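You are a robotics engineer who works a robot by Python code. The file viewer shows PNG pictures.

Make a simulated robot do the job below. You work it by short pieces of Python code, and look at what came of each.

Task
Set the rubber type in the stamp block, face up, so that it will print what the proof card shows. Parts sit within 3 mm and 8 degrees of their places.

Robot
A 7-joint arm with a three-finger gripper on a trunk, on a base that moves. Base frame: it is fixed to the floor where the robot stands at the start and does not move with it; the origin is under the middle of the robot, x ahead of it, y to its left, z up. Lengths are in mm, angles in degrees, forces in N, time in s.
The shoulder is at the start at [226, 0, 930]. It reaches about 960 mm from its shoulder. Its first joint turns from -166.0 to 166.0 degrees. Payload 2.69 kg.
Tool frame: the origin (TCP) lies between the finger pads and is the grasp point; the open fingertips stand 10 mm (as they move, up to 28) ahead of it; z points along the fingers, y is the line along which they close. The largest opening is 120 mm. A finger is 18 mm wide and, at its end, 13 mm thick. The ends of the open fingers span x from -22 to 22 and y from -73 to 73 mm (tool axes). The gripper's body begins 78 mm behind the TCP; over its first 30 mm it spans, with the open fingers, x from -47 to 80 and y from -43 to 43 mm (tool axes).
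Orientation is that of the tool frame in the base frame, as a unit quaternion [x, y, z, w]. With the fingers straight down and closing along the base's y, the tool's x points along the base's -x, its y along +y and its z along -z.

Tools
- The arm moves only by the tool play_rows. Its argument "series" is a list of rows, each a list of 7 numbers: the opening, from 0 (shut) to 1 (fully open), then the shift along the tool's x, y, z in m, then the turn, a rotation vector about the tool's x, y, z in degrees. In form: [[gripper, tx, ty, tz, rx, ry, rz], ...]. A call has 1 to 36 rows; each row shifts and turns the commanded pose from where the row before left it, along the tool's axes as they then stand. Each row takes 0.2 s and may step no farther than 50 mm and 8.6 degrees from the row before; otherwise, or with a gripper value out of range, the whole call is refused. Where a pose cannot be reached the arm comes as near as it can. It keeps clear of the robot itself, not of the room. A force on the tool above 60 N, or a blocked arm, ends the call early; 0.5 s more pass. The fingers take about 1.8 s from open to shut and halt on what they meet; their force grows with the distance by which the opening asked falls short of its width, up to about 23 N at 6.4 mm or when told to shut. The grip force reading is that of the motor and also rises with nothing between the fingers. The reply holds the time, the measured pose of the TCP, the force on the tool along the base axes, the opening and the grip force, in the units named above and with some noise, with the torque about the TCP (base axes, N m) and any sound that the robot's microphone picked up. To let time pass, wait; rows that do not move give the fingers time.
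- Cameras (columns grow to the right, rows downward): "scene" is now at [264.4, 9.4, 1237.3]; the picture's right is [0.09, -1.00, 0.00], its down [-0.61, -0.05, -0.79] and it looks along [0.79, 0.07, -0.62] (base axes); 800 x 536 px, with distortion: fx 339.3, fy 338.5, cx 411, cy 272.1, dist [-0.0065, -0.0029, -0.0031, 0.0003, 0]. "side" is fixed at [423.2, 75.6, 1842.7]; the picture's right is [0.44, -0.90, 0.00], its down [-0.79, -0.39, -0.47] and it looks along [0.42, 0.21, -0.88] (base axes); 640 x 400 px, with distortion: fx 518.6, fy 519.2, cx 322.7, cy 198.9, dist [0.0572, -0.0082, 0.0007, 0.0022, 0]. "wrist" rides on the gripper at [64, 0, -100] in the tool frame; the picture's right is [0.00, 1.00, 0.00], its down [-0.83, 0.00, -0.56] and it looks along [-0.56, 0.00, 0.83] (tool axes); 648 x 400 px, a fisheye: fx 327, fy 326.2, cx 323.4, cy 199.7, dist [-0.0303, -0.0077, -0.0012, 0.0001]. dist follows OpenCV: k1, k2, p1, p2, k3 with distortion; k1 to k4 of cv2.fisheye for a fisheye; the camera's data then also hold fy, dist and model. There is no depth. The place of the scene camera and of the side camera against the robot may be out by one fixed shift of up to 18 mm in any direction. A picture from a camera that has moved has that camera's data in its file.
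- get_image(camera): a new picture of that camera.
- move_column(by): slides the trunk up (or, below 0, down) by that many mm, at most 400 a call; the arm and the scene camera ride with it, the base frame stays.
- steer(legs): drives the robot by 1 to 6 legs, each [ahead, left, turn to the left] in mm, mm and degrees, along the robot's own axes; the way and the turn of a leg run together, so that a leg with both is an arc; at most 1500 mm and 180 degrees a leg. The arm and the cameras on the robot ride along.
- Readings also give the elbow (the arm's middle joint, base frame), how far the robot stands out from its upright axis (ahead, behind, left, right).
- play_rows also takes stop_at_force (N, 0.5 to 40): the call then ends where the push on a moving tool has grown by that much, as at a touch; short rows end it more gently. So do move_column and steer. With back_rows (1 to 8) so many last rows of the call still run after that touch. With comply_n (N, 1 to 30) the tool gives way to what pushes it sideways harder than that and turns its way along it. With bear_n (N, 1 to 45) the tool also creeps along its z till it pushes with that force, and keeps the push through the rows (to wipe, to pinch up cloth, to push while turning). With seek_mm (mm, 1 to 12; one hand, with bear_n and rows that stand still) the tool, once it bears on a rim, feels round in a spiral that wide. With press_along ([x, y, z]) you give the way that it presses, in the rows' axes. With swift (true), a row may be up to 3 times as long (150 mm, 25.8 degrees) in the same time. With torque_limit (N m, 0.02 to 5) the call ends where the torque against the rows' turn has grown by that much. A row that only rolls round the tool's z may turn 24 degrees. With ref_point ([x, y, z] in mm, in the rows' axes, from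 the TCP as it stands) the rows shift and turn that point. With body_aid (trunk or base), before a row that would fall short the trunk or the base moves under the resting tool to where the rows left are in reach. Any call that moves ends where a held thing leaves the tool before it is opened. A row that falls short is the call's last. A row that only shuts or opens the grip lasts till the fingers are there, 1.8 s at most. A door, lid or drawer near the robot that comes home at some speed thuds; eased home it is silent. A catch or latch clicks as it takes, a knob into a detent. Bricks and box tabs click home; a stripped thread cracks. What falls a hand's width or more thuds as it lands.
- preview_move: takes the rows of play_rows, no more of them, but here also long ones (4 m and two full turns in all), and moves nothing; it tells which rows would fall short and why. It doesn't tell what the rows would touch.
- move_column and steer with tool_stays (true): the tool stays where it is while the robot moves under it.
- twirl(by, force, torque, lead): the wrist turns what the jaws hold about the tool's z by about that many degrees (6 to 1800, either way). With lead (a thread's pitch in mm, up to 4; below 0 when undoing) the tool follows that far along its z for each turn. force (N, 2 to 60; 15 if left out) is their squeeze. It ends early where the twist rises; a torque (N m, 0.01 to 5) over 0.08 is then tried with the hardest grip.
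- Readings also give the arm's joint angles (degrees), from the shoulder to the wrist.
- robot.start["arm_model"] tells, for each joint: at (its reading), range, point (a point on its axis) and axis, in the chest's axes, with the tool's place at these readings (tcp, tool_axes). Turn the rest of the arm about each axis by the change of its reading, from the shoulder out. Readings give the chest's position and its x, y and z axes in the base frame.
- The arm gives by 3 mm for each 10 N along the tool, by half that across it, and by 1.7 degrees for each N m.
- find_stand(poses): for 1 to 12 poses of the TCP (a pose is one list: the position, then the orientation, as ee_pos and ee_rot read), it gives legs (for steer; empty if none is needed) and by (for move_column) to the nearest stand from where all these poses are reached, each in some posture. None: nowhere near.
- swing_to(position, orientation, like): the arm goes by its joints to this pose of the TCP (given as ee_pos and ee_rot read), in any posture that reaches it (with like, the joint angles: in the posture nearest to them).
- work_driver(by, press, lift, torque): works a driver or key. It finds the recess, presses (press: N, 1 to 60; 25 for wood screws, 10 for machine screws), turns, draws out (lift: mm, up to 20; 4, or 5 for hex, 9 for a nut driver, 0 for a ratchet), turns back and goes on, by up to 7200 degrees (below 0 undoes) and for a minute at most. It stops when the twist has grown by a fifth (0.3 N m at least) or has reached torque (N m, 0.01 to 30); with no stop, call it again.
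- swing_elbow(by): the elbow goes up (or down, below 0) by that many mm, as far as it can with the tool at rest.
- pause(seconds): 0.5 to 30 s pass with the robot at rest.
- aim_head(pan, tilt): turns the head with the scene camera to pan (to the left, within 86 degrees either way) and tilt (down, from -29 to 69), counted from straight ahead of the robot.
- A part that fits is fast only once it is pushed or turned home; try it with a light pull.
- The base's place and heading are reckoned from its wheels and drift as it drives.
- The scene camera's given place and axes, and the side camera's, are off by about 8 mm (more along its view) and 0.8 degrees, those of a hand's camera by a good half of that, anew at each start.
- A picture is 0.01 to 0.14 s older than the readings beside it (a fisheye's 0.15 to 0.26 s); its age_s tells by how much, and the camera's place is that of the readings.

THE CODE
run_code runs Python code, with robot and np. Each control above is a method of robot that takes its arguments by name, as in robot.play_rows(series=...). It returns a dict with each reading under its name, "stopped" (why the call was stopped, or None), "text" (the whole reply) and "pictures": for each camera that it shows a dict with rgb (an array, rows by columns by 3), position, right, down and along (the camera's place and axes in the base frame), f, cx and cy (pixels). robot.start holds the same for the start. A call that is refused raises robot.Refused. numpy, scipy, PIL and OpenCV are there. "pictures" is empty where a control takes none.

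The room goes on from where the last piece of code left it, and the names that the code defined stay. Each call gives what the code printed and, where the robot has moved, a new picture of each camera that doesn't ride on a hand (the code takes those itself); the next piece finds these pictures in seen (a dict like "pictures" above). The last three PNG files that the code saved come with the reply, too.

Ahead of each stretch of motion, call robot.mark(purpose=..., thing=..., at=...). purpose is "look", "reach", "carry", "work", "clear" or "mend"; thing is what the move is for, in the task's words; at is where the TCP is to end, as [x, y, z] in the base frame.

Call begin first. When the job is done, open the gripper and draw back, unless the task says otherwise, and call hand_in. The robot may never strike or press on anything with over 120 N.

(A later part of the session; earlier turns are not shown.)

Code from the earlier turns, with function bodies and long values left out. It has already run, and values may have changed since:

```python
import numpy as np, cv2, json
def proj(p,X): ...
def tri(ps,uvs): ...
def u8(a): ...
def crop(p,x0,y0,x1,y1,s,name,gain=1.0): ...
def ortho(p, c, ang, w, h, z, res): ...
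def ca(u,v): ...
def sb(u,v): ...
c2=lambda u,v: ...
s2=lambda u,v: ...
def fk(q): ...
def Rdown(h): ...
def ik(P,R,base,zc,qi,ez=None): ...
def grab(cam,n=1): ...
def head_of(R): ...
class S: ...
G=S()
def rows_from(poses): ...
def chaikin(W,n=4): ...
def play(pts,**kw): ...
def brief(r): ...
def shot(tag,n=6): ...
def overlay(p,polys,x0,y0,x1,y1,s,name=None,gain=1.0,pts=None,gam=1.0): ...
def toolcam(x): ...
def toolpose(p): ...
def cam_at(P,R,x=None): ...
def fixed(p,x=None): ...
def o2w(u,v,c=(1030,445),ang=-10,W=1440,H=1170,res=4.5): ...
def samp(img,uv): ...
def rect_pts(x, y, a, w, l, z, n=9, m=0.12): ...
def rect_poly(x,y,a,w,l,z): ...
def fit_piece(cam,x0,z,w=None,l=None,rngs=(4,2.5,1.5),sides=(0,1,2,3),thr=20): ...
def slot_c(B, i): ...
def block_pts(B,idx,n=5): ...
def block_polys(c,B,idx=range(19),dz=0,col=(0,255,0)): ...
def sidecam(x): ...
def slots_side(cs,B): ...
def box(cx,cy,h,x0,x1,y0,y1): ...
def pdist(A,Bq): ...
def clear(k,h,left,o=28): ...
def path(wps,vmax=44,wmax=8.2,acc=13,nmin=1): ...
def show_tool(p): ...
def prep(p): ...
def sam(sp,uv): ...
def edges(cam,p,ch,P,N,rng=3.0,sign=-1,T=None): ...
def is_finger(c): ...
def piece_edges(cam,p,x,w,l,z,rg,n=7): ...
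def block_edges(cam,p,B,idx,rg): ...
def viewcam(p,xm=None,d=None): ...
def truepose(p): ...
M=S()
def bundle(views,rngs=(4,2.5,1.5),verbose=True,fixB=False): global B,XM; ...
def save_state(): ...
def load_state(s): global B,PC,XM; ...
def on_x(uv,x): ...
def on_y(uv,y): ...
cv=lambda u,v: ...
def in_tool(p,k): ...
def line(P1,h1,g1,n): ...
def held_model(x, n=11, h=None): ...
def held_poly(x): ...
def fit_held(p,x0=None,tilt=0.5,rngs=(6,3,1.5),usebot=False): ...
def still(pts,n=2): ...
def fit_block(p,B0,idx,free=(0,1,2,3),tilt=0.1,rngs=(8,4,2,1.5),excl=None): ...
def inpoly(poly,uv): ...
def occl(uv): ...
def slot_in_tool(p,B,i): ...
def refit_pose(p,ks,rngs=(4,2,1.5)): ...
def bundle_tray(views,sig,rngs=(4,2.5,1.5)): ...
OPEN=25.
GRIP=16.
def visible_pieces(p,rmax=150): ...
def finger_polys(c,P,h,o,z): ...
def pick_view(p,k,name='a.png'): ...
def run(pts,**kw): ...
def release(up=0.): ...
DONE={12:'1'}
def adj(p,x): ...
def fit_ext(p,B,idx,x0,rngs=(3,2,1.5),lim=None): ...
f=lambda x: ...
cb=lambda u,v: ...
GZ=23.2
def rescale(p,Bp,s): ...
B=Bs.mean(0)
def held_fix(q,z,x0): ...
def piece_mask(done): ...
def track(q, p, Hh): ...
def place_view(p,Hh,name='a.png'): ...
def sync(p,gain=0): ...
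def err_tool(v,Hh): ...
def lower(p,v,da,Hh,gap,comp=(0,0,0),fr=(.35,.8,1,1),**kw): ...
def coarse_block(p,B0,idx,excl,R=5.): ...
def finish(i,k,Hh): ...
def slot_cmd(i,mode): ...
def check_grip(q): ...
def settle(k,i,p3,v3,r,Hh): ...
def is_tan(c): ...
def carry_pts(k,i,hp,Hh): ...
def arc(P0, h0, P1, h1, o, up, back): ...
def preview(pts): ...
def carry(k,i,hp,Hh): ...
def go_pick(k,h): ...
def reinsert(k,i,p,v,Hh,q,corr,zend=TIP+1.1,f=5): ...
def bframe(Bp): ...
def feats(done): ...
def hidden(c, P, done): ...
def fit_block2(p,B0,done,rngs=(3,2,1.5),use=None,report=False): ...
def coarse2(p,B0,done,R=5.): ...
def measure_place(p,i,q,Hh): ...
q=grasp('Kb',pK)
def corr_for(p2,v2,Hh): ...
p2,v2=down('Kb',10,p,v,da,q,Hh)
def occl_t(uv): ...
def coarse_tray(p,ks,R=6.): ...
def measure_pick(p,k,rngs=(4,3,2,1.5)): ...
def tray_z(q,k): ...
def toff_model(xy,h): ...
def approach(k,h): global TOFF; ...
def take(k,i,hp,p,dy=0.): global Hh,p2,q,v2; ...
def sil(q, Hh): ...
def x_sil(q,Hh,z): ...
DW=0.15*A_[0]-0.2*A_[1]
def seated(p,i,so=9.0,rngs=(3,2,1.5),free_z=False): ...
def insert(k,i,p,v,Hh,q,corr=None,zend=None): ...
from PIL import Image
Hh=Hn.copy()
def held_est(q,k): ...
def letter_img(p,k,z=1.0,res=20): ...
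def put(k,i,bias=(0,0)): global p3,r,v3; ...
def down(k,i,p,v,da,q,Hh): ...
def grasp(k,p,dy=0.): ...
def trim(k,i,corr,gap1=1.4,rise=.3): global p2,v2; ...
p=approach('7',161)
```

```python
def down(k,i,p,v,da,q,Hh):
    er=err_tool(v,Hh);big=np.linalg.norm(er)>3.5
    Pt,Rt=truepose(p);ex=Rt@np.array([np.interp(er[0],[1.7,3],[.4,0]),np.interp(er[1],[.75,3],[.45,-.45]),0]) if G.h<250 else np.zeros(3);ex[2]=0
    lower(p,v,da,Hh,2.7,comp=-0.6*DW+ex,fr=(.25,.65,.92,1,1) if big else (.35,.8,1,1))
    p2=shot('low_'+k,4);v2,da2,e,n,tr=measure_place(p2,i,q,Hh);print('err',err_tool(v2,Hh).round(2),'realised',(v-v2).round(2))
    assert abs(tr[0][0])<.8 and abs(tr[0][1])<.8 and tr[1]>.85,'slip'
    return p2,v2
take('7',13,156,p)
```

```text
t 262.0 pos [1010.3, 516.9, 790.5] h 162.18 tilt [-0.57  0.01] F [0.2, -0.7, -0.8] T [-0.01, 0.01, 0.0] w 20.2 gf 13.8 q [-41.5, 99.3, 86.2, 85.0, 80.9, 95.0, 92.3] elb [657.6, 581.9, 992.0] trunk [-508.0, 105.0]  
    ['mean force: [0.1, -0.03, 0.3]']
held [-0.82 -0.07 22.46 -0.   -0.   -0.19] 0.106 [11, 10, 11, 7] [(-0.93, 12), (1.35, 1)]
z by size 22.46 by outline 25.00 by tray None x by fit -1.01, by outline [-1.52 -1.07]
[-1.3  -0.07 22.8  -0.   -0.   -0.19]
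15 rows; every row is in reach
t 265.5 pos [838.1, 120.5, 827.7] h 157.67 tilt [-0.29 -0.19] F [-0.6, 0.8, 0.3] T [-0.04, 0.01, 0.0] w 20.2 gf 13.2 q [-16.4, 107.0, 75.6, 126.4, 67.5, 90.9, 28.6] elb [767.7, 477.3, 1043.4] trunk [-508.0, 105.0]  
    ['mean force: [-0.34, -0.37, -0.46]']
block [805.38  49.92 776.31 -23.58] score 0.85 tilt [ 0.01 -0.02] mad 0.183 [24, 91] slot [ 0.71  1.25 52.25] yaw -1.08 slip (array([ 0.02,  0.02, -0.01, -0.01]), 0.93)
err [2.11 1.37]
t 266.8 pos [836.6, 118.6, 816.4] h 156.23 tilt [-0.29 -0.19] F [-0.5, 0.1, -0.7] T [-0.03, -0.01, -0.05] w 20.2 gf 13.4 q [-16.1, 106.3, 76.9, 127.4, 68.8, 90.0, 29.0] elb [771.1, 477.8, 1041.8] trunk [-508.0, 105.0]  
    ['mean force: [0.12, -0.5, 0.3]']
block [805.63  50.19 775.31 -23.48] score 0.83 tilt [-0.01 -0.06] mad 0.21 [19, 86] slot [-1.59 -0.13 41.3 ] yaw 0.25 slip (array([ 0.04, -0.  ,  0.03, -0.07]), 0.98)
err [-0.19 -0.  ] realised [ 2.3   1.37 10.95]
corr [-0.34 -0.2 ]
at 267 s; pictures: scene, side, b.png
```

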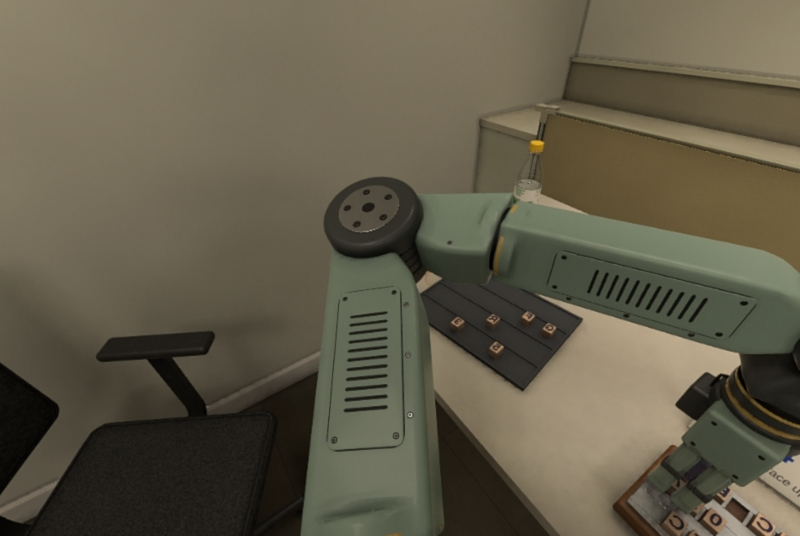

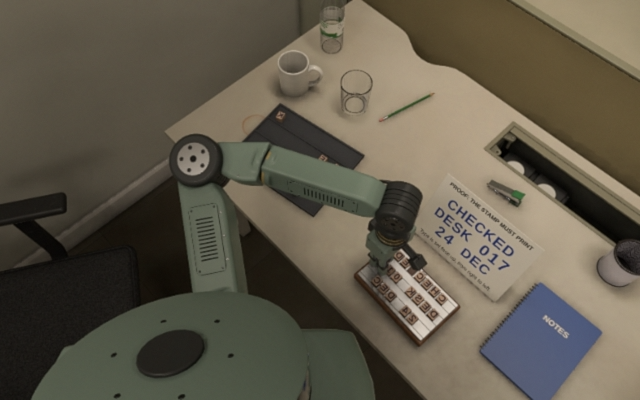

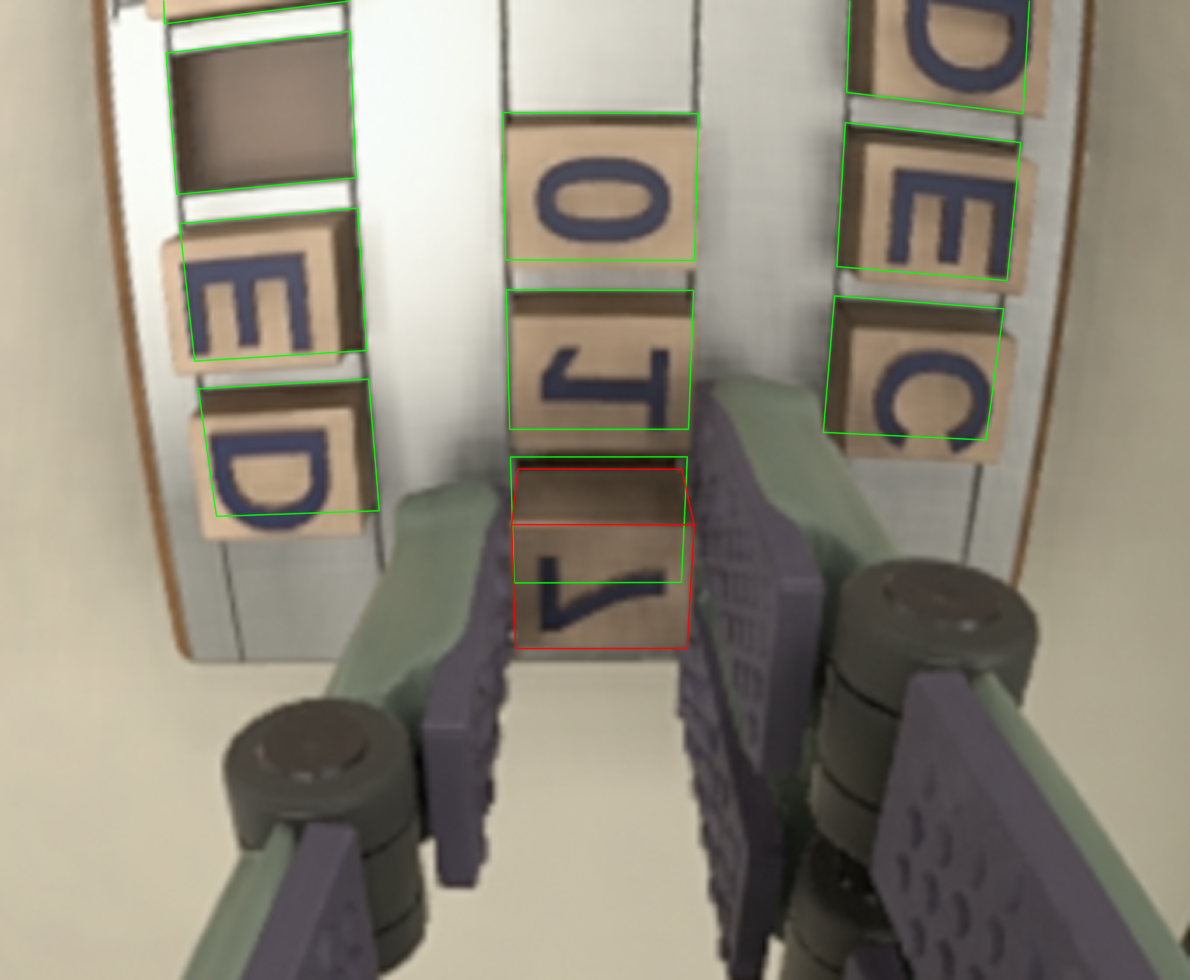

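```python
put('7',13,(.1,.03))
p=approach('Ka',181)
```

```text
t 268.4 pos [836.7, 119.4, 809.7] h 156.23 tilt [-0.29 -0.19] F [-0.7, -0.1, -0.3] T [-0.01, 0.01, 0.0] w 19.9 gf 13.3 q [-16.2, 105.8, 77.8, 127.8, 69.8, 89.5, 28.9] elb [771.9, 475.9, 1038.4] trunk [-508.0, 105.0]  
    ['mean force: [-0.25, -0.26, 0.27]']
block [805.51  50.08 775.6  -23.46] score 0.81 tilt [-0.07  0.02] mad 0.211 [15, 83] slot [-1.07 -0.31 33.79] yaw 0.19 slip (array([ 0.04, -0.02,  0.01, -0.02]), 0.98)
Traceback (most recent call last):
  File "code104", line 1, in <module>
    put('7',13,(.1,.03))
    ~~~^^^^^^^^^^^^^^^^^
  File "code88", line 3, in put
    p3,v3,r=insert(k,i,p2,v2,Hh,q,corr=corr_for(p2,v2,Hh)+np.array(bias),zend=TIP+1.1);place_view(p3,Hh,'b.png')
            ~~~~~~^^^^^^^^^^^^^^^^^^^^^^^^^^^^^^^^^^^^^^^^^^^^^^^^^^^^^^^^^^^^^^^^^^^^
  File "code68", line 11, in insert
    p3=shot('in_'+k,3);v3,da3,e3,n3,tr=measure_place(p3,i,q,Hh);print('err',err_tool(v3,Hh).round(2),'realised',(v-v3).round(2),'cmd',np.r_[e,D].round(2),'depth in slot %.1f'%(Hh[2]+M.h-v3[2]))
                                       ~~~~~~~~~~~~~^^^^^^^^^^^
  File "code53", line 26, in measure_place
    assert sc>.35 and e<.3 and min(n)>15,'block fit'
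           ^^^^^^^^^^^^^^^^^^^^^^^^^^^^^
AssertionError: block fit
at 268 s; pictures: scene, side
```

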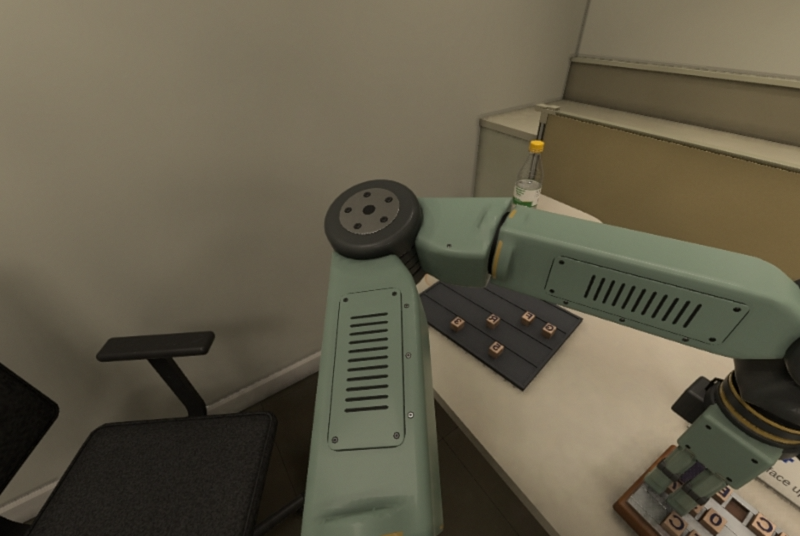

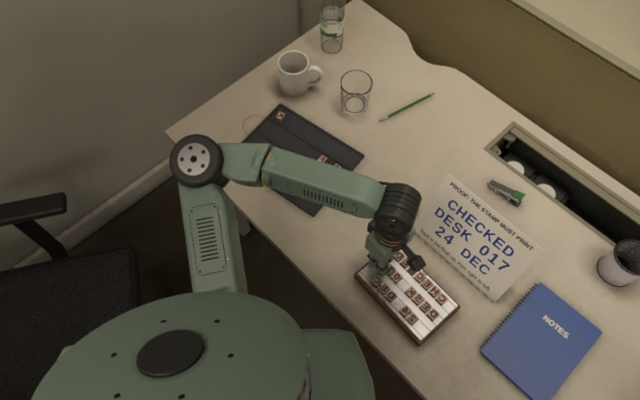

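```python
def measure_place(p,i,q,Hh):
    done=list(DONE);B0,sc=coarse2(p,B,done)
    Bp,t,e,n=fit_block2(p,B0,done);p['B']=Bp
    v,da=slot_in_tool(p,Bp,i);tr=track(q,p,Hh)
    print('block',Bp[:4].round(2),'score %.2f'%sc,'tilt',t.round(2),'mad',e,n,'slot',v.round(2),'yaw %.2f'%da,'slip',tr)
    assert sc>.35 and e<.3 and min(n)>7,'block fit'
    return v,da,e,n,tr
p3=shot('in_7',3);v3,da3,e3,n3,tr=measure_place(p3,13,q,Hh);print(err_tool(v3,Hh),Hh[2]+M.h-v3[2]);place_view(p3,Hh,'b.png')
r=G.last;print(r['stopped'])
```

```text
block [805.51  50.09 775.59 -23.46] score 0.81 tilt [-0.07  0.02] mad 0.211 [15, 83] slot [-1.07 -0.31 33.79] yaw 0.19 slip (array([ 0.02, -0.  ,  0.04,  0.  ]), 0.98)
[ 0.32492113 -0.18201254] 5.009270409997271
None
at 268 s; pictures: b.png
```

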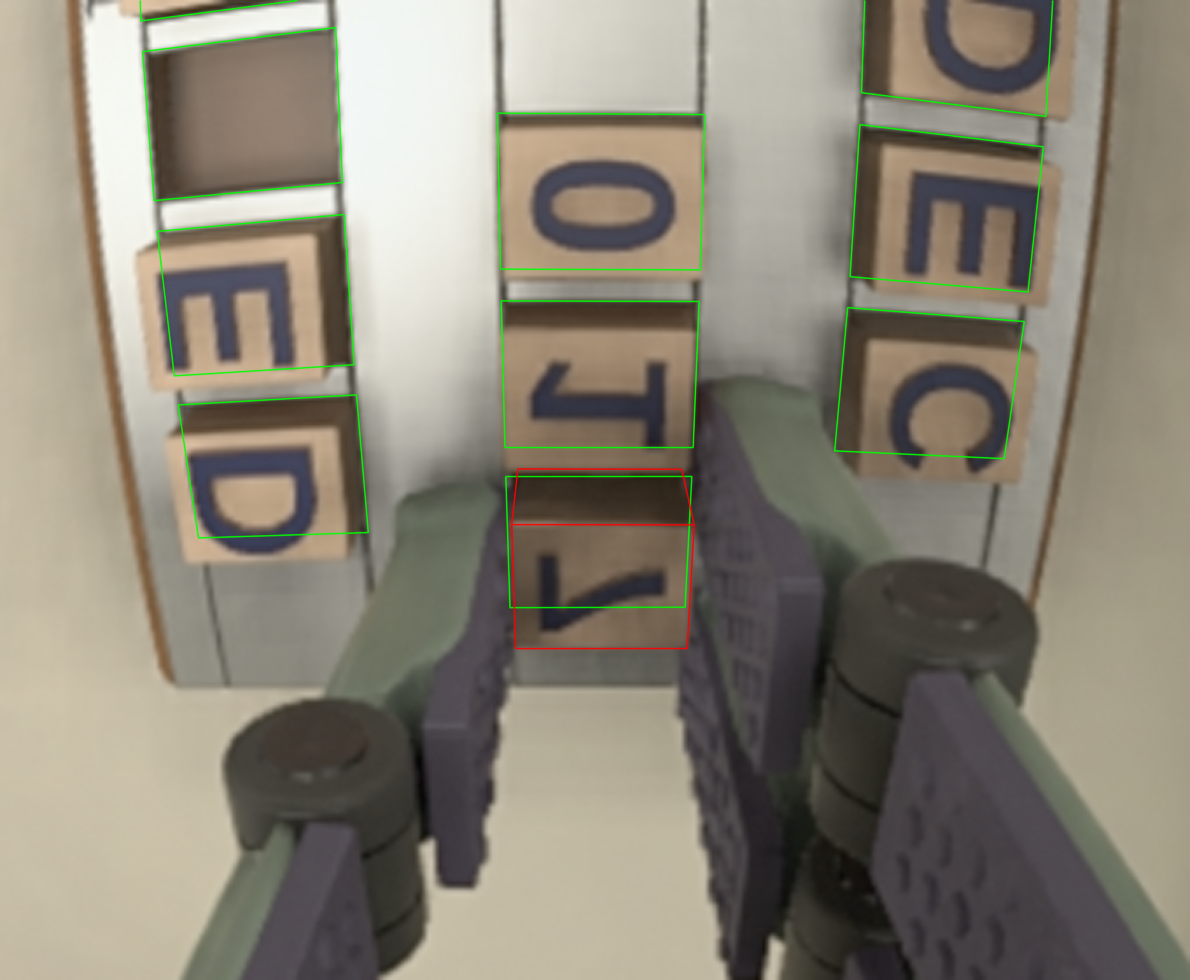

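```python
settle('7',13,p3,v3,r,Hh)
p=approach('Ka',181)
```

```text
t 269.0 pos [836.7, 119.4, 809.7] h 156.23 tilt [-0.29 -0.19] F [-0.4, 0.1, 0.4] T [0.02, -0.01, -0.01] w 24.3 gf 0.2 q [-16.2, 105.9, 77.8, 127.8, 69.8, 89.5, 28.9] elb [771.9, 475.9, 1038.4] trunk [-508.0, 105.0]  
    ['mean force: [0.38, -0.06, -0.02]']
16 rows; every row is in reach
t 272.7 pos [1096.0, 511.2, 804.8] h 181.62 tilt [-0.08 -0.24] F [-0.4, 0.2, 0.4] T [0.02, -0.02, 0.01] w 24.3 gf 0.0 q [-25.7, 100.1, 88.2, 61.1, 81.7, 96.7, 80.8] elb [738.7, 521.4, 994.8] trunk [-508.0, 105.0]  
    ['mean force: [0.3, -0.22, -0.22]']
Ka in tool [ 1.58 -2.1  36.92] yaw -1.07 edges [9, 9, 9, 9] mad 0.10 score 0.62 d [ 1.36  1.01 -0.38  0.01  0.01  0.  ] seen ['Ka'] moved {}
toff [ 2.65 -6.22]
room []
at 273 s; pictures: scene, side, a.png
```

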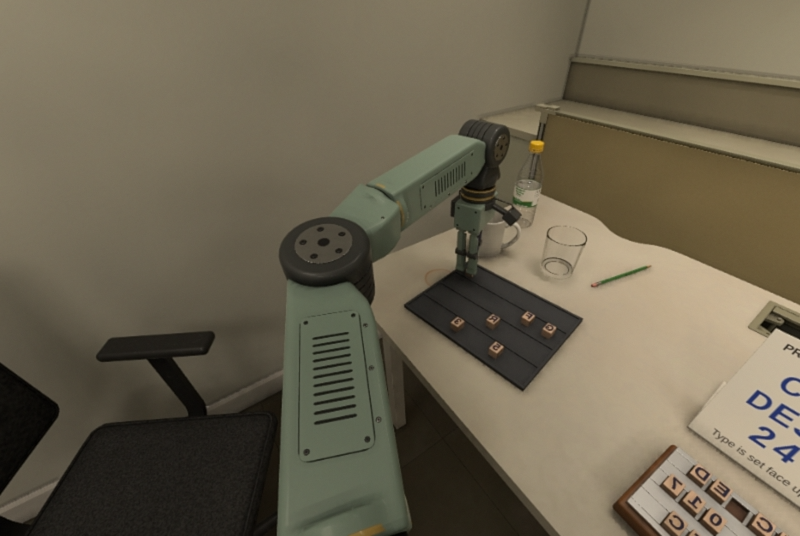

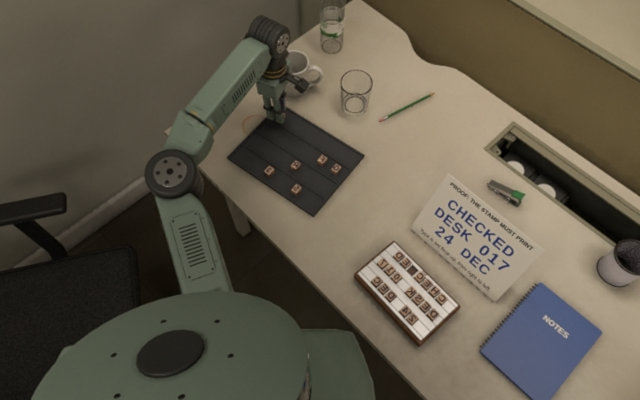

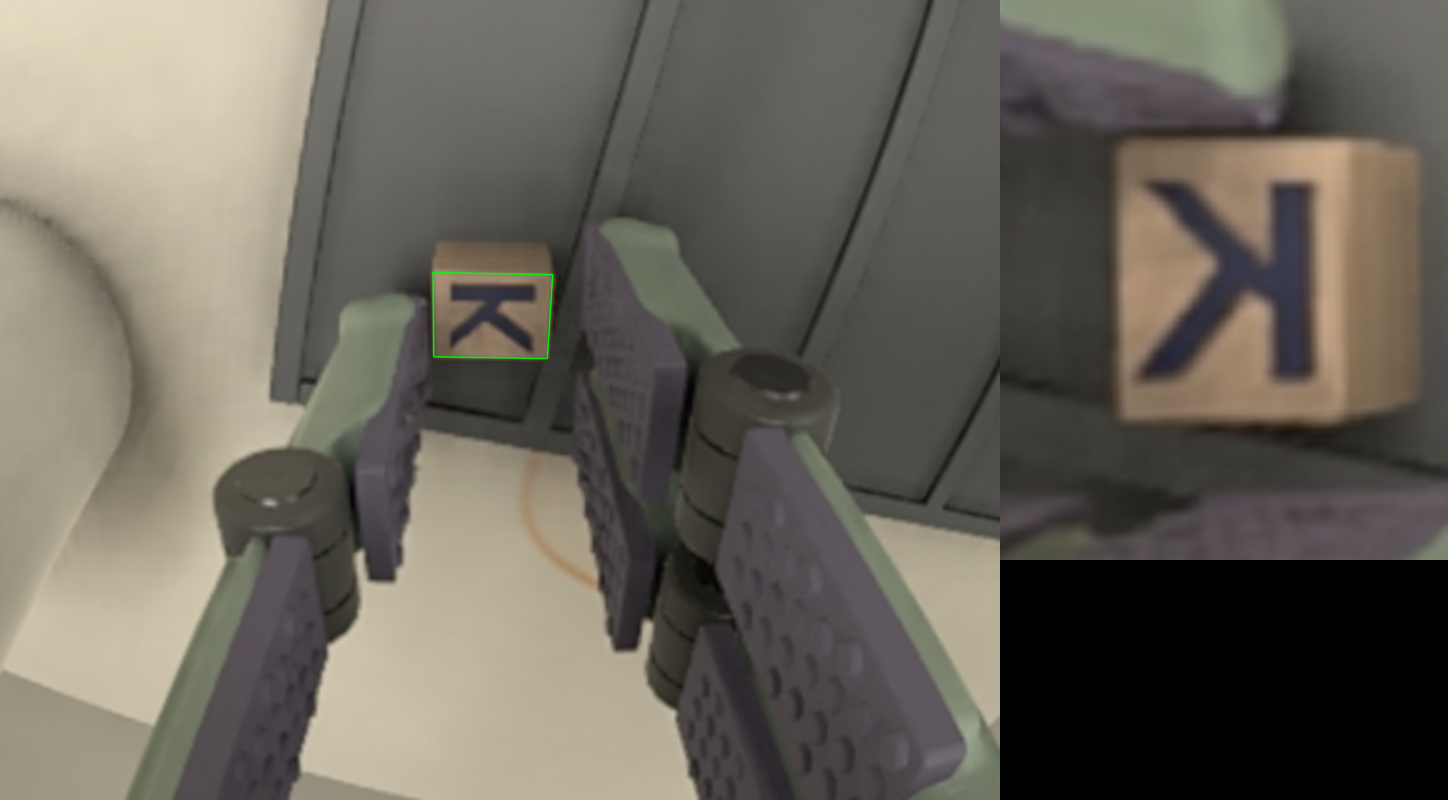

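```python
take('Ka',4,156,p)
```

```text
t 274.6 pos [1098.1, 509.2, 791.6] h 180.65 tilt [-0.24 -0.24] F [-0.3, 0.2, 0.4] T [-0.03, 0.0, 0.01] w 20.2 gf 13.5 q [-25.5, 99.1, 88.7, 61.4, 82.3, 95.6, 81.5] elb [739.0, 524.2, 989.1] trunk [-508.0, 105.0]  
    ['mean force: [-0.08, -0.15, -0.16]']
held [ 0.49  0.07 21.95  0.   -0.   -0.55] 0.4 [11, 11, 10, 11] [(-1.26, 10), (0.89, 2)]
z by size 21.95 by outline 24.05 by tray None x by fit 0.04, by outline [-0.52 -0.28]
[-0.4   0.01 22.8   0.   -0.   -0.55]
17 rows; every row is in reach
t 278.5 pos [853.9, 56.9, 828.7] h 157.41 tilt [-0.38 -0.25] F [0.1, -0.3, -0.2] T [0.01, -0.02, 0.02] w 20.2 gf 13.2 q [-4.6, 107.1, 78.8, 118.9, 69.2, 90.9, 24.9] elb [805.7, 416.5, 1043.5] trunk [-508.0, 105.0]  
    ['mean force: [-0.12, -0.09, -0.48]']
block [805.09  51.34 776.31 -23.52] score 0.70 tilt [-0.03 -0.1 ] mad 0.123 [19, 73] slot [ 1.31  2.92 52.63] yaw -0.99 slip (array([ 0.  ,  0.02, -0.  , -0.01]), 0.97)
err [1.81 2.96]
t 279.8 pos [850.2, 56.4, 816.6] h 156.58 tilt [-0.38 -0.25] F [-0.3, 0.2, -0.3] T [-0.04, 0.0, -0.01] w 20.2 gf 13.3 q [-4.5, 106.4, 79.9, 120.0, 70.3, 90.0, 24.9] elb [806.6, 416.2, 1039.5] trunk [-508.0, 105.0]  
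    ['mean force: [-0.14, 0.34, -0.33]']
block [806.37  52.42 776.75 -23.41] score 0.69 tilt [-0.03 -0.01] mad 0.115 [12, 67] slot [-0.79 -0.08 40.92] yaw 0.01 slip (array([0.01, 0.01, 0.  , 0.03]), 0.98)
err [-0.29 -0.04] realised [ 2.1   3.   11.71]
corr [-0.44 -0.24]
at 280 s; pictures: scene, side, b.png
```

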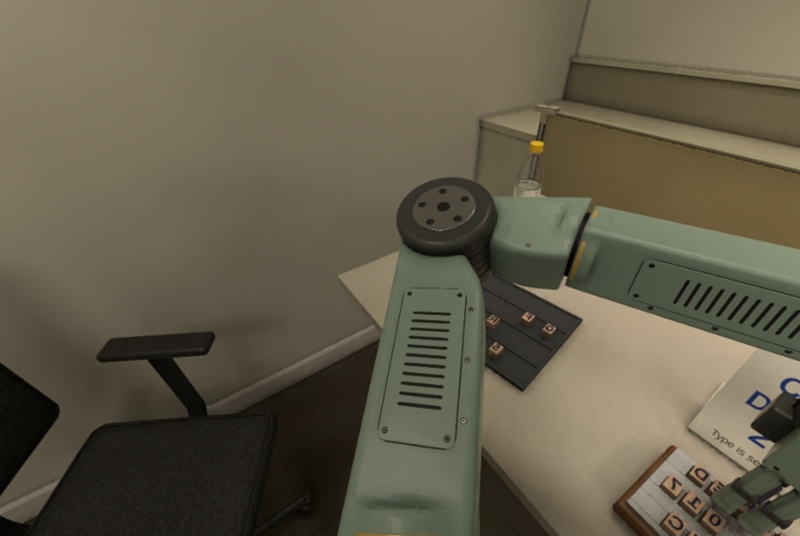

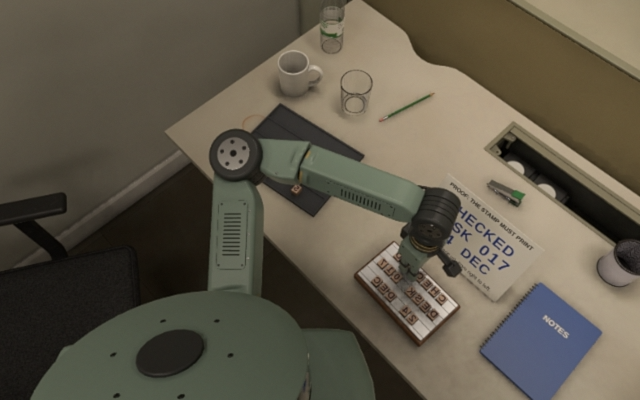

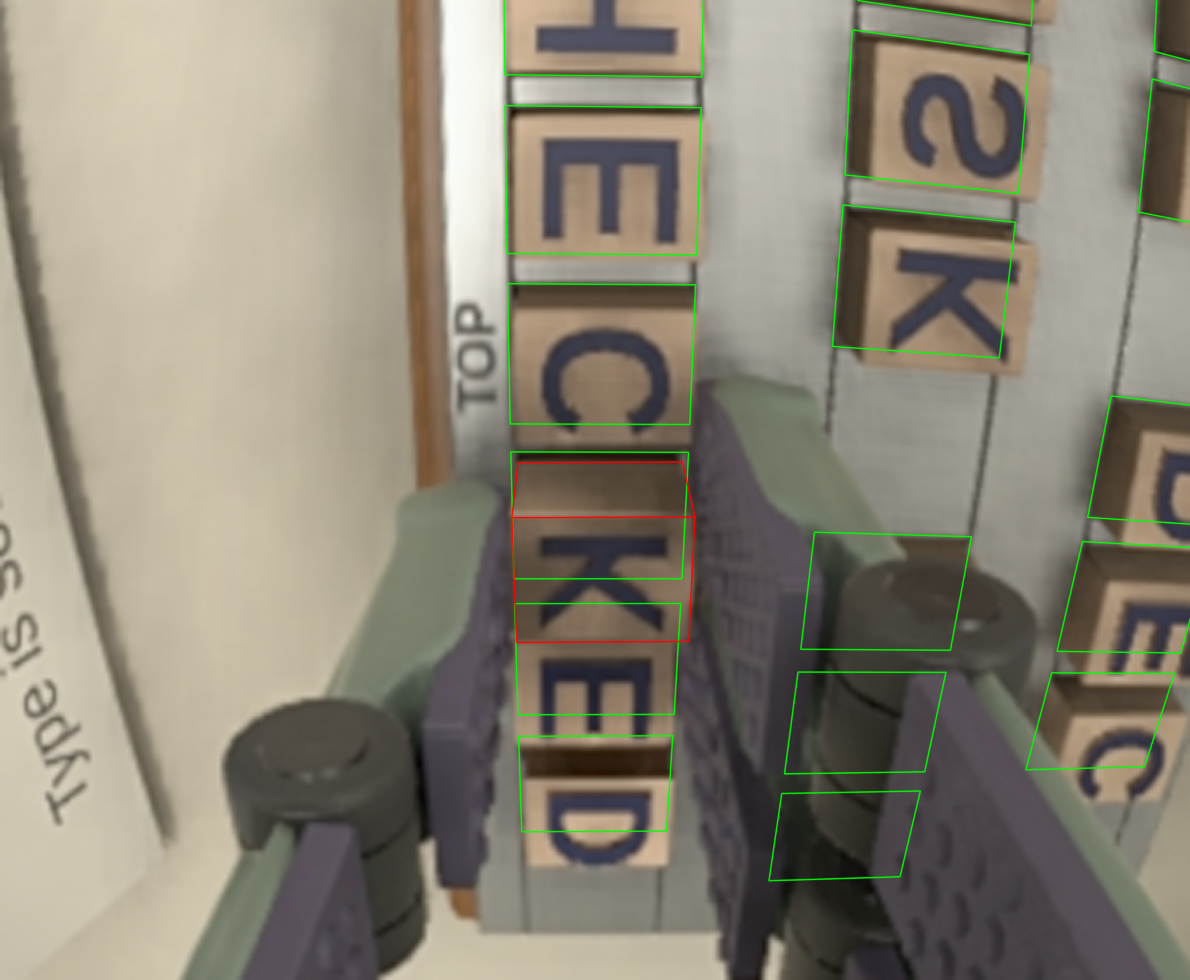

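```python
def measure_place(p,i,q,Hh):
    done=list(DONE);B0,sc=coarse2(p,B,done)
    Bp,t,e,n=fit_block2(p,B0,done);p['B']=Bp
    v,da=slot_in_tool(p,Bp,i);tr=track(q,p,Hh)
    print('block',Bp[:4].round(2),'score %.2f'%sc,'tilt',t.round(2),'mad',e,n,'slot',v.round(2),'yaw %.2f'%da,'slip',tr)
    assert sc>.35 and e<.3 and min(n)>3,'block fit'
    return v,da,e,n,tr
put('Ka',4,(.25,.08))
end=np.array([785.,5.,915.])
pts=arc(G.P,G.h,end,G.h,OPEN,75,np.array([12.,10,-4]))
rise=pts[:,2]-G.P[2];i0=int(np.argmax(rise>25));pts[i0:,4]=np.linspace(OPEN,120,len(pts)-i0+1)[1:]
print(pts.round(0));t=preview(pts);print(t);assert t.startswith('every row is in reach')
robot.mark(purpose="clear",thing="stamp block",at=[float(a) for a in end])
r=run(still(pts,3));brief(r)
pf=shot('final',10)
Image.fromarray(u8(255*(cv2.resize(pf['rgb'],None,fx=2.5,fy=2.5,interpolation=cv2.INTER_CUBIC).clip(0,255)/255)**.8)).save('a.png')
```

```text
t 281.4 pos [849.9, 55.9, 810.1] h 156.17 tilt [-0.38 -0.25] F [0.2, 0.1, 0.1] T [0.03, 0.0, 0.01] w 20.2 gf 13.3 q [-4.5, 106.0, 80.6, 120.3, 71.1, 89.6, 25.3] elb [807.9, 417.6, 1035.3] trunk [-508.0, 105.0]  
    ['mean force: [0.07, 0.09, 0.08]']
block [805.22  52.08 776.98 -23.43] score 0.71 tilt [-0.02 -0.01] mad 0.168 [15, 70] slot [-0.25 -0.1  34.16] yaw 0.39 slip (array([ 0.01,  0.03,  0.02, -0.  ]), 0.99)
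err [ 0.25 -0.06] realised [-0.54  0.02  6.75] cmd [-0.19 -0.16  6.72] depth in slot 4.6
t 282.0 pos [850.0, 55.9, 810.2] h 156.17 tilt [-0.38 -0.25] F [-0.2, 0.4, -0.8] T [0.01, -0.03, -0.01] w 24.3 gf 0.1 q [-4.5, 106.0, 80.6, 120.3, 71.1, 89.6, 25.3] elb [807.9, 417.6, 1035.3] trunk [-508.0, 105.0]  
    ['mean force: [-0.28, 0.39, -0.21]']
[[848.  57. 817. 156.  25.]
 [848.  57. 836. 156.  41.]
 [846.  55. 867. 156.  57.]
 [826.  39. 896. 156.  72.]
 [804.  21. 907. 156.  88.]
 [790.   9. 913. 156. 104.]
 [785.   5. 915. 156. 120.]]
every row is in reach
t 284.1 pos [788.3, 6.2, 915.5] h 156.33 tilt [-0.25 -0.03] F [-0.6, -0.4, -1.0] T [-0.03, 0.0, -0.01] w 119.5 gf 0.0 q [4.1, 114.3, 68.7, 116.1, 58.5, 96.5, 15.6] elb [808.0, 360.6, 1091.3] trunk [-508.0, 105.0]  
    ['mean force: [-0.11, -0.24, 0.06]']
at 284 s; pictures: scene, side, b.png, a.png
```

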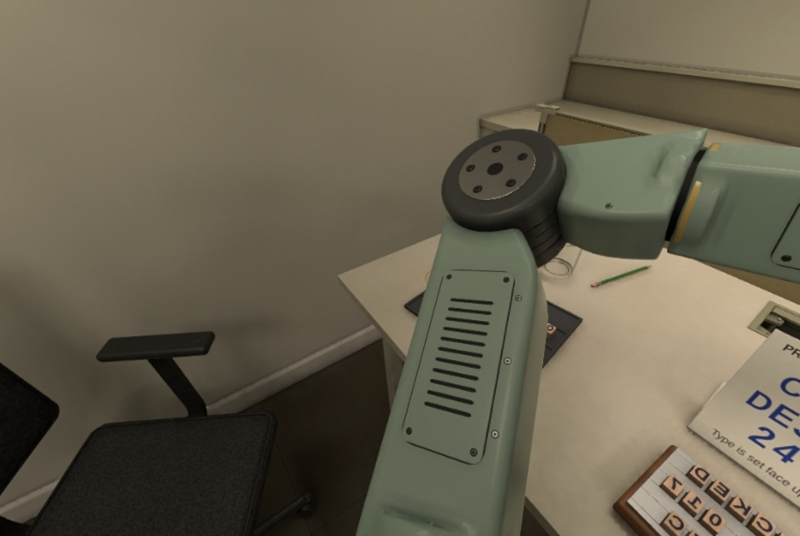

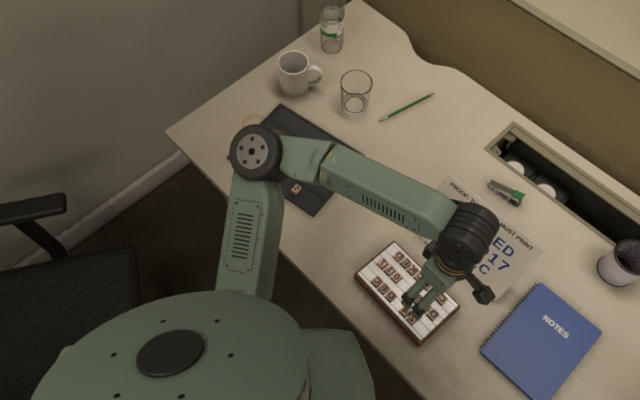

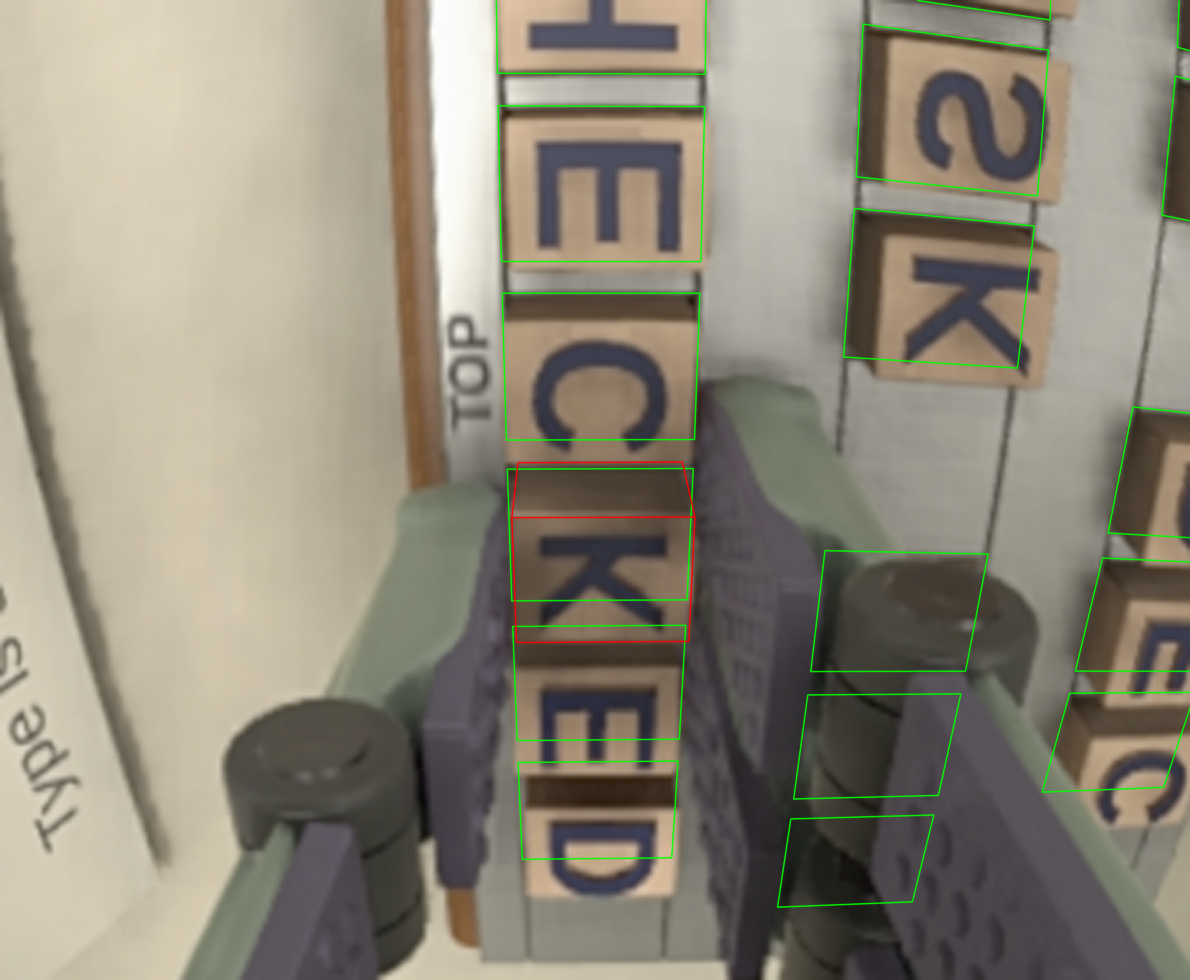

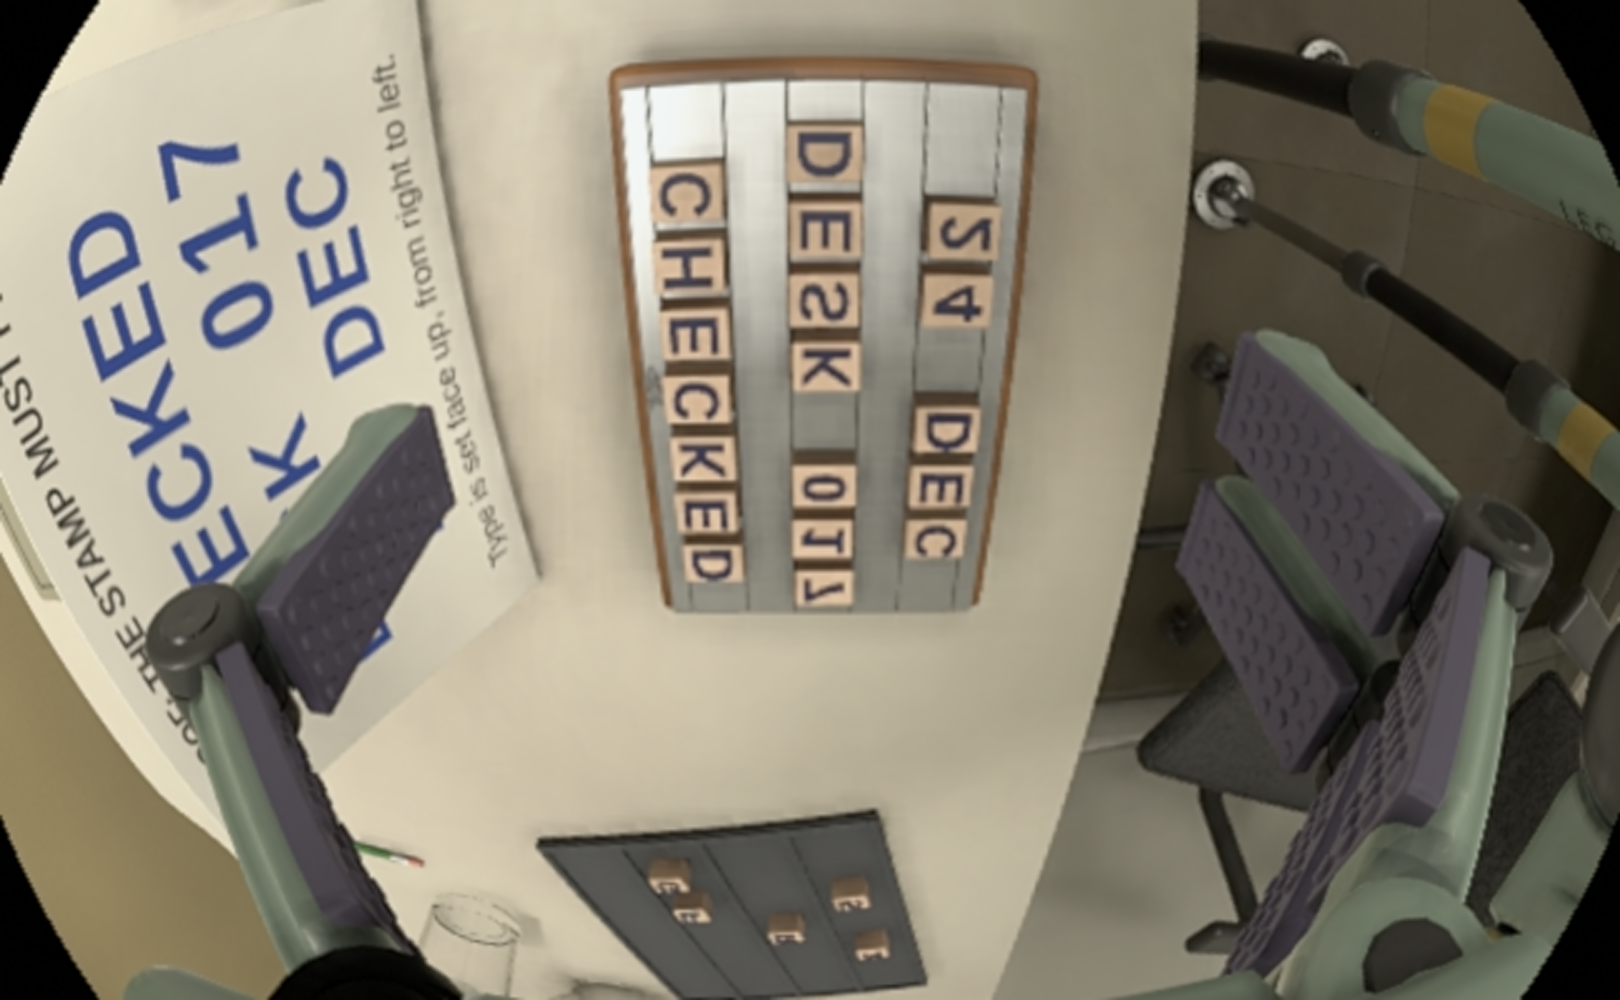

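```python
pf['d']=np.zeros(6);B0,sc=coarse2(pf,B,list(DONE)) if False else (B.copy(),0)
c=viewcam(pf);zf=B[2]+9.4
o=ortho(c,B[:2],B[3],215,135,zf,6)
a=u8(255*(o/255*1.1).clip(0,1)**.85)
Image.fromarray(np.concatenate([a,a[:,::-1]],0)).save('a.png')
# face outlines at the seated height, with one common shift fitted
from scipy.optimize import least_squares
def fitall():
    d=np.zeros(3);out={}
    for rg in (4,2.5,1.5):
        E=[]
        for i in range(19):
            x,y=slot_c(B,i)[:2];res=piece_edges(c,pf,np.array([x+d[0],y+d[1],B[3]]),M.w,M.l,zf+d[2],rg);E.append(res)
    return E
overlay(pf,[(proj(c,rect_poly(*slot_c(B,i)[:2],B[3],M.w,M.l,zf)),(0,255,0)) for i in range(19)],235,15,425,255,5,'b.png',gam=.8);
```

```text
at 284 s; pictures: a.png, b.png
```

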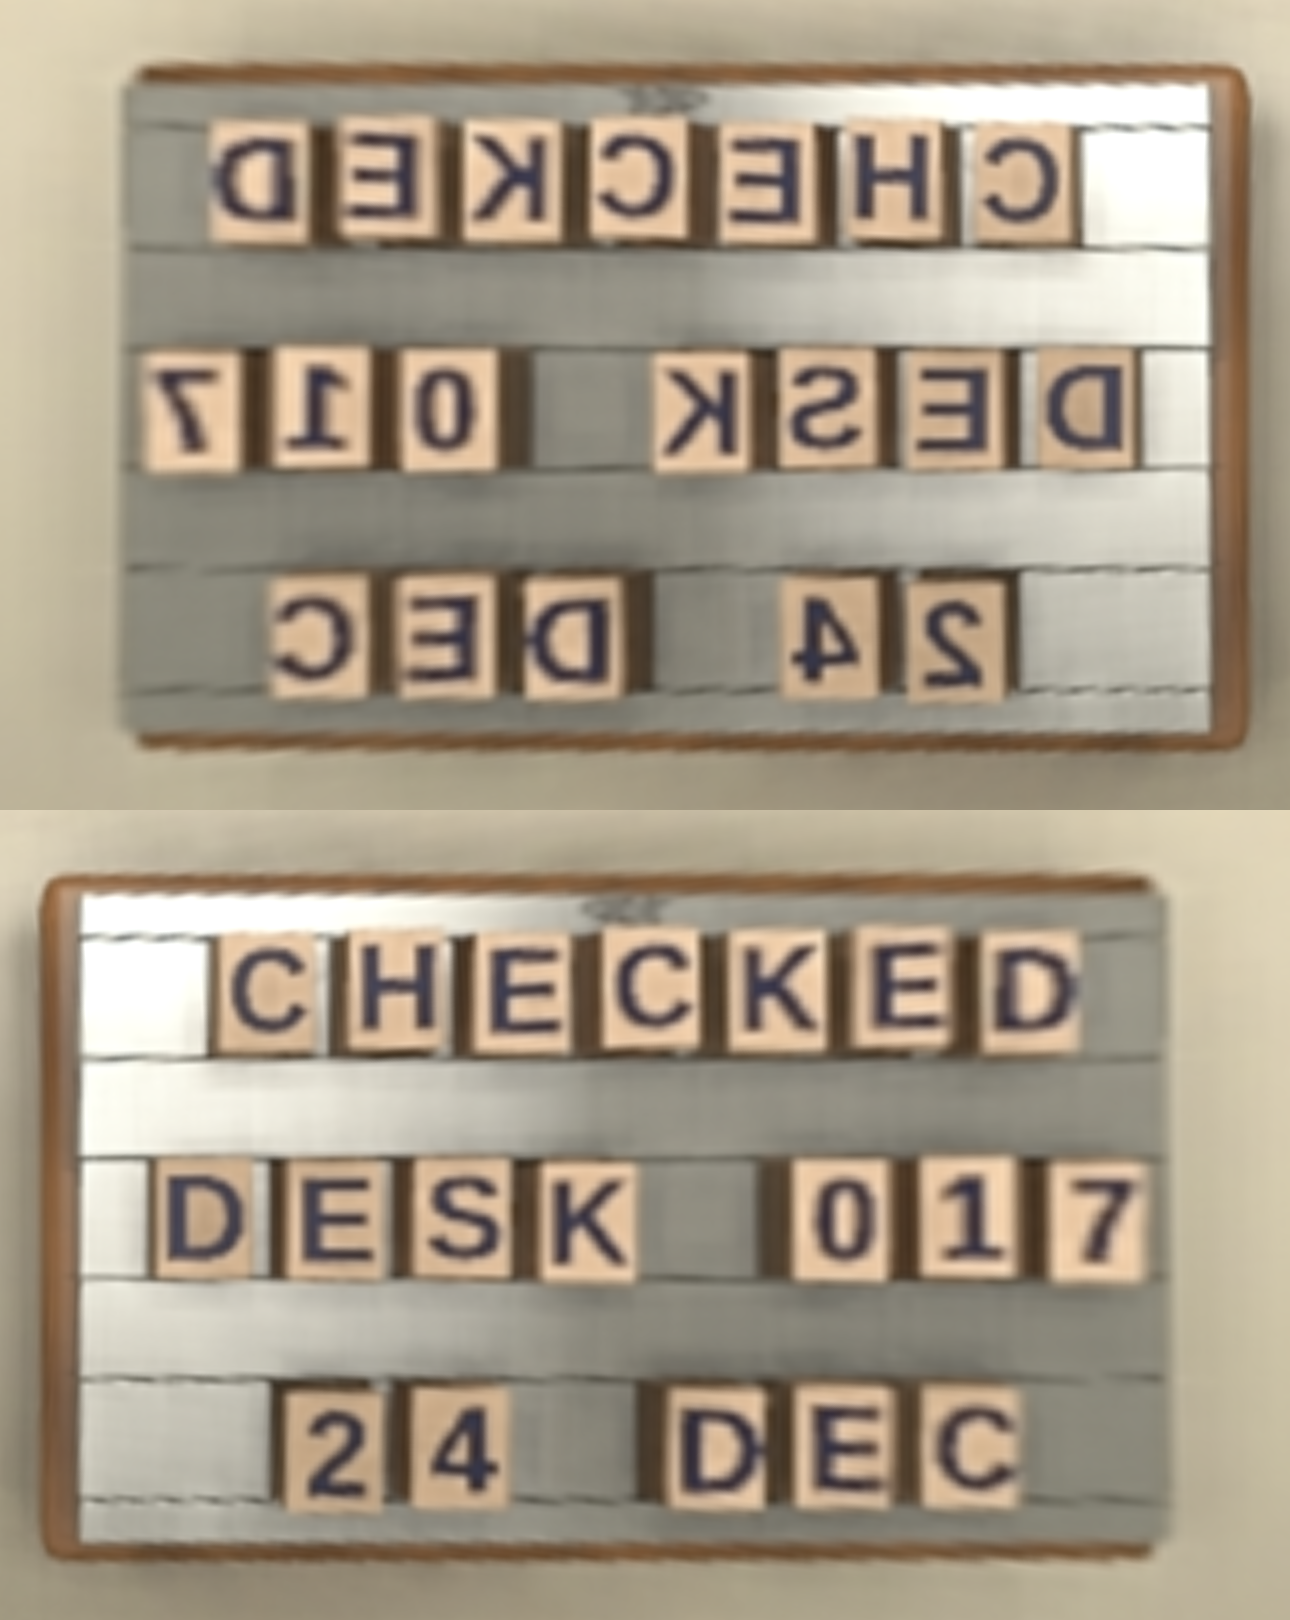

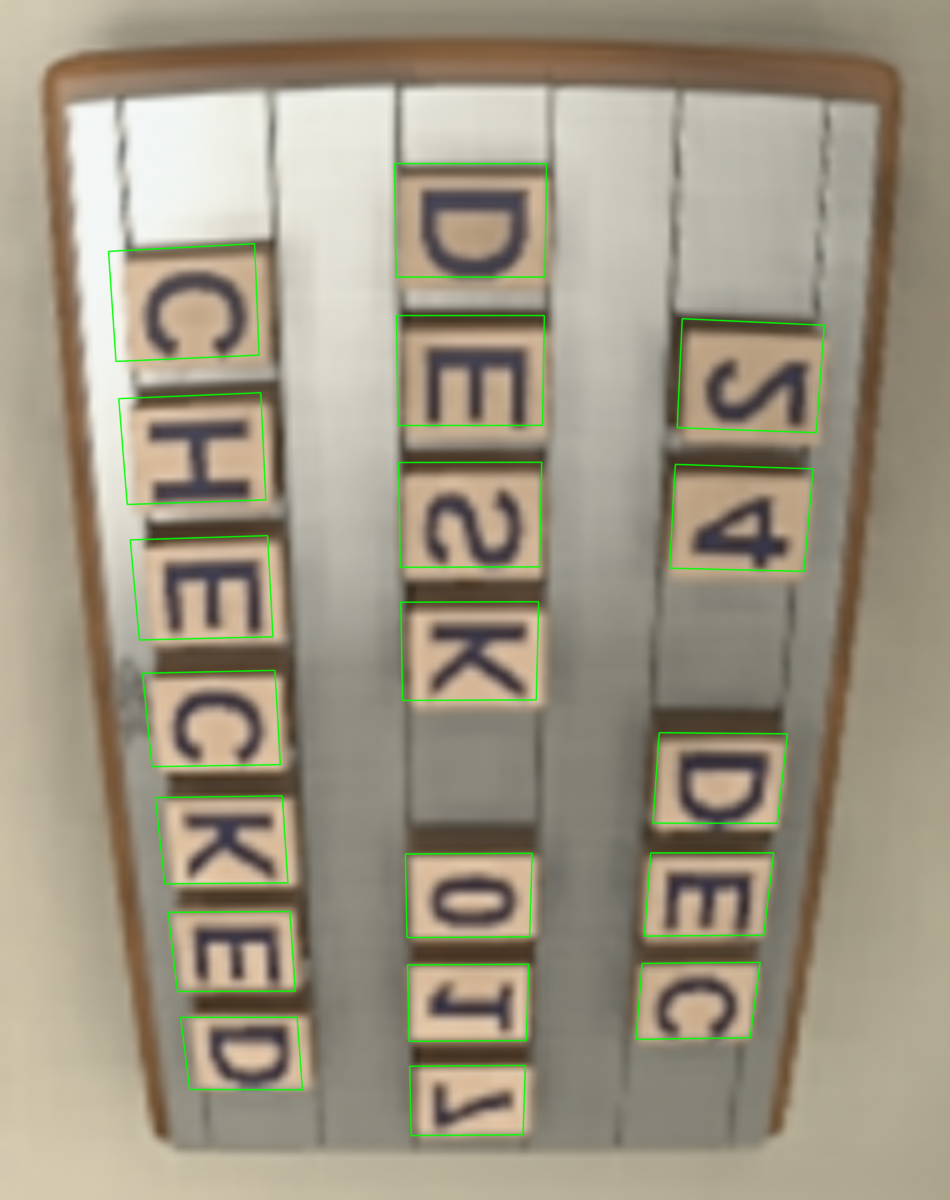

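```python
pf['d']=np.zeros(6)
try:
    B0,sc=coarse2(pf,B,list(DONE));Bp,t,e,n=fit_block2(pf,B0,list(DONE));print(Bp[:4].round(2),sc,t,e,n)
except Exception as ex: print(ex);Bp=B.copy()
pf['B']=Bp;R_=[]
for i in range(19):
    s_=seated(pf,i,9.4)
    print(i,DONE[i],None if s_ is None else (s_[0].round(2),s_[1]))
    if s_ is not None:R_.append(s_[0][:3])
R_=np.array(R_);print('median',np.median(R_,0).round(2),'max dev',np.abs(R_-np.median(R_,0)).max(0).round(2))
# the room before and after
s1=robot.get_image(camera='side')['pictures']['side']['rgb'];s0=robot.start['pictures']['side']['rgb']
Image.fromarray(np.concatenate([u8(s0),u8(s1)],0)).resize((1120,1400),Image.LANCZOS).save('a.png')
```

```text
[806.73  54.57 773.68 -23.25] 0.76906884 [-0.01714456  0.02967538] 0.184 [40, 97]
0 Ca (array([ 0.95, -0.52, -1.09,  9.4 ]), [9, 9, 9, 9])
1 H (array([0.28, 0.11, 0.14, 9.4 ]), [9, 9, 9, 9])
2 Ea (array([ 0.77, -0.19,  0.17,  9.4 ]), [9, 9, 4, 1])
3 Cb None
4 Ka None
5 Ec None
6 Db None
7 Da (array([0.52, 0.32, 0.25, 9.4 ]), [9, 9, 9, 9])
8 Ed (array([-0.06,  0.12, -0.11,  9.4 ]), [9, 9, 9, 9])
9 S (array([0.06, 0.44, 0.87, 9.4 ]), [9, 9, 9, 0])
10 Kb None
11 0 None
12 1 None
13 7 None
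14 2 (array([-0.13, -0.22,  0.04,  9.4 ]), [9, 9, 9, 9])
15 4 None
16 Dc None
17 Eb None
18 Cc None
median [0.28 0.11 0.14] max dev [0.67 0.63 1.24]
at 284 s; pictures: a.png
```

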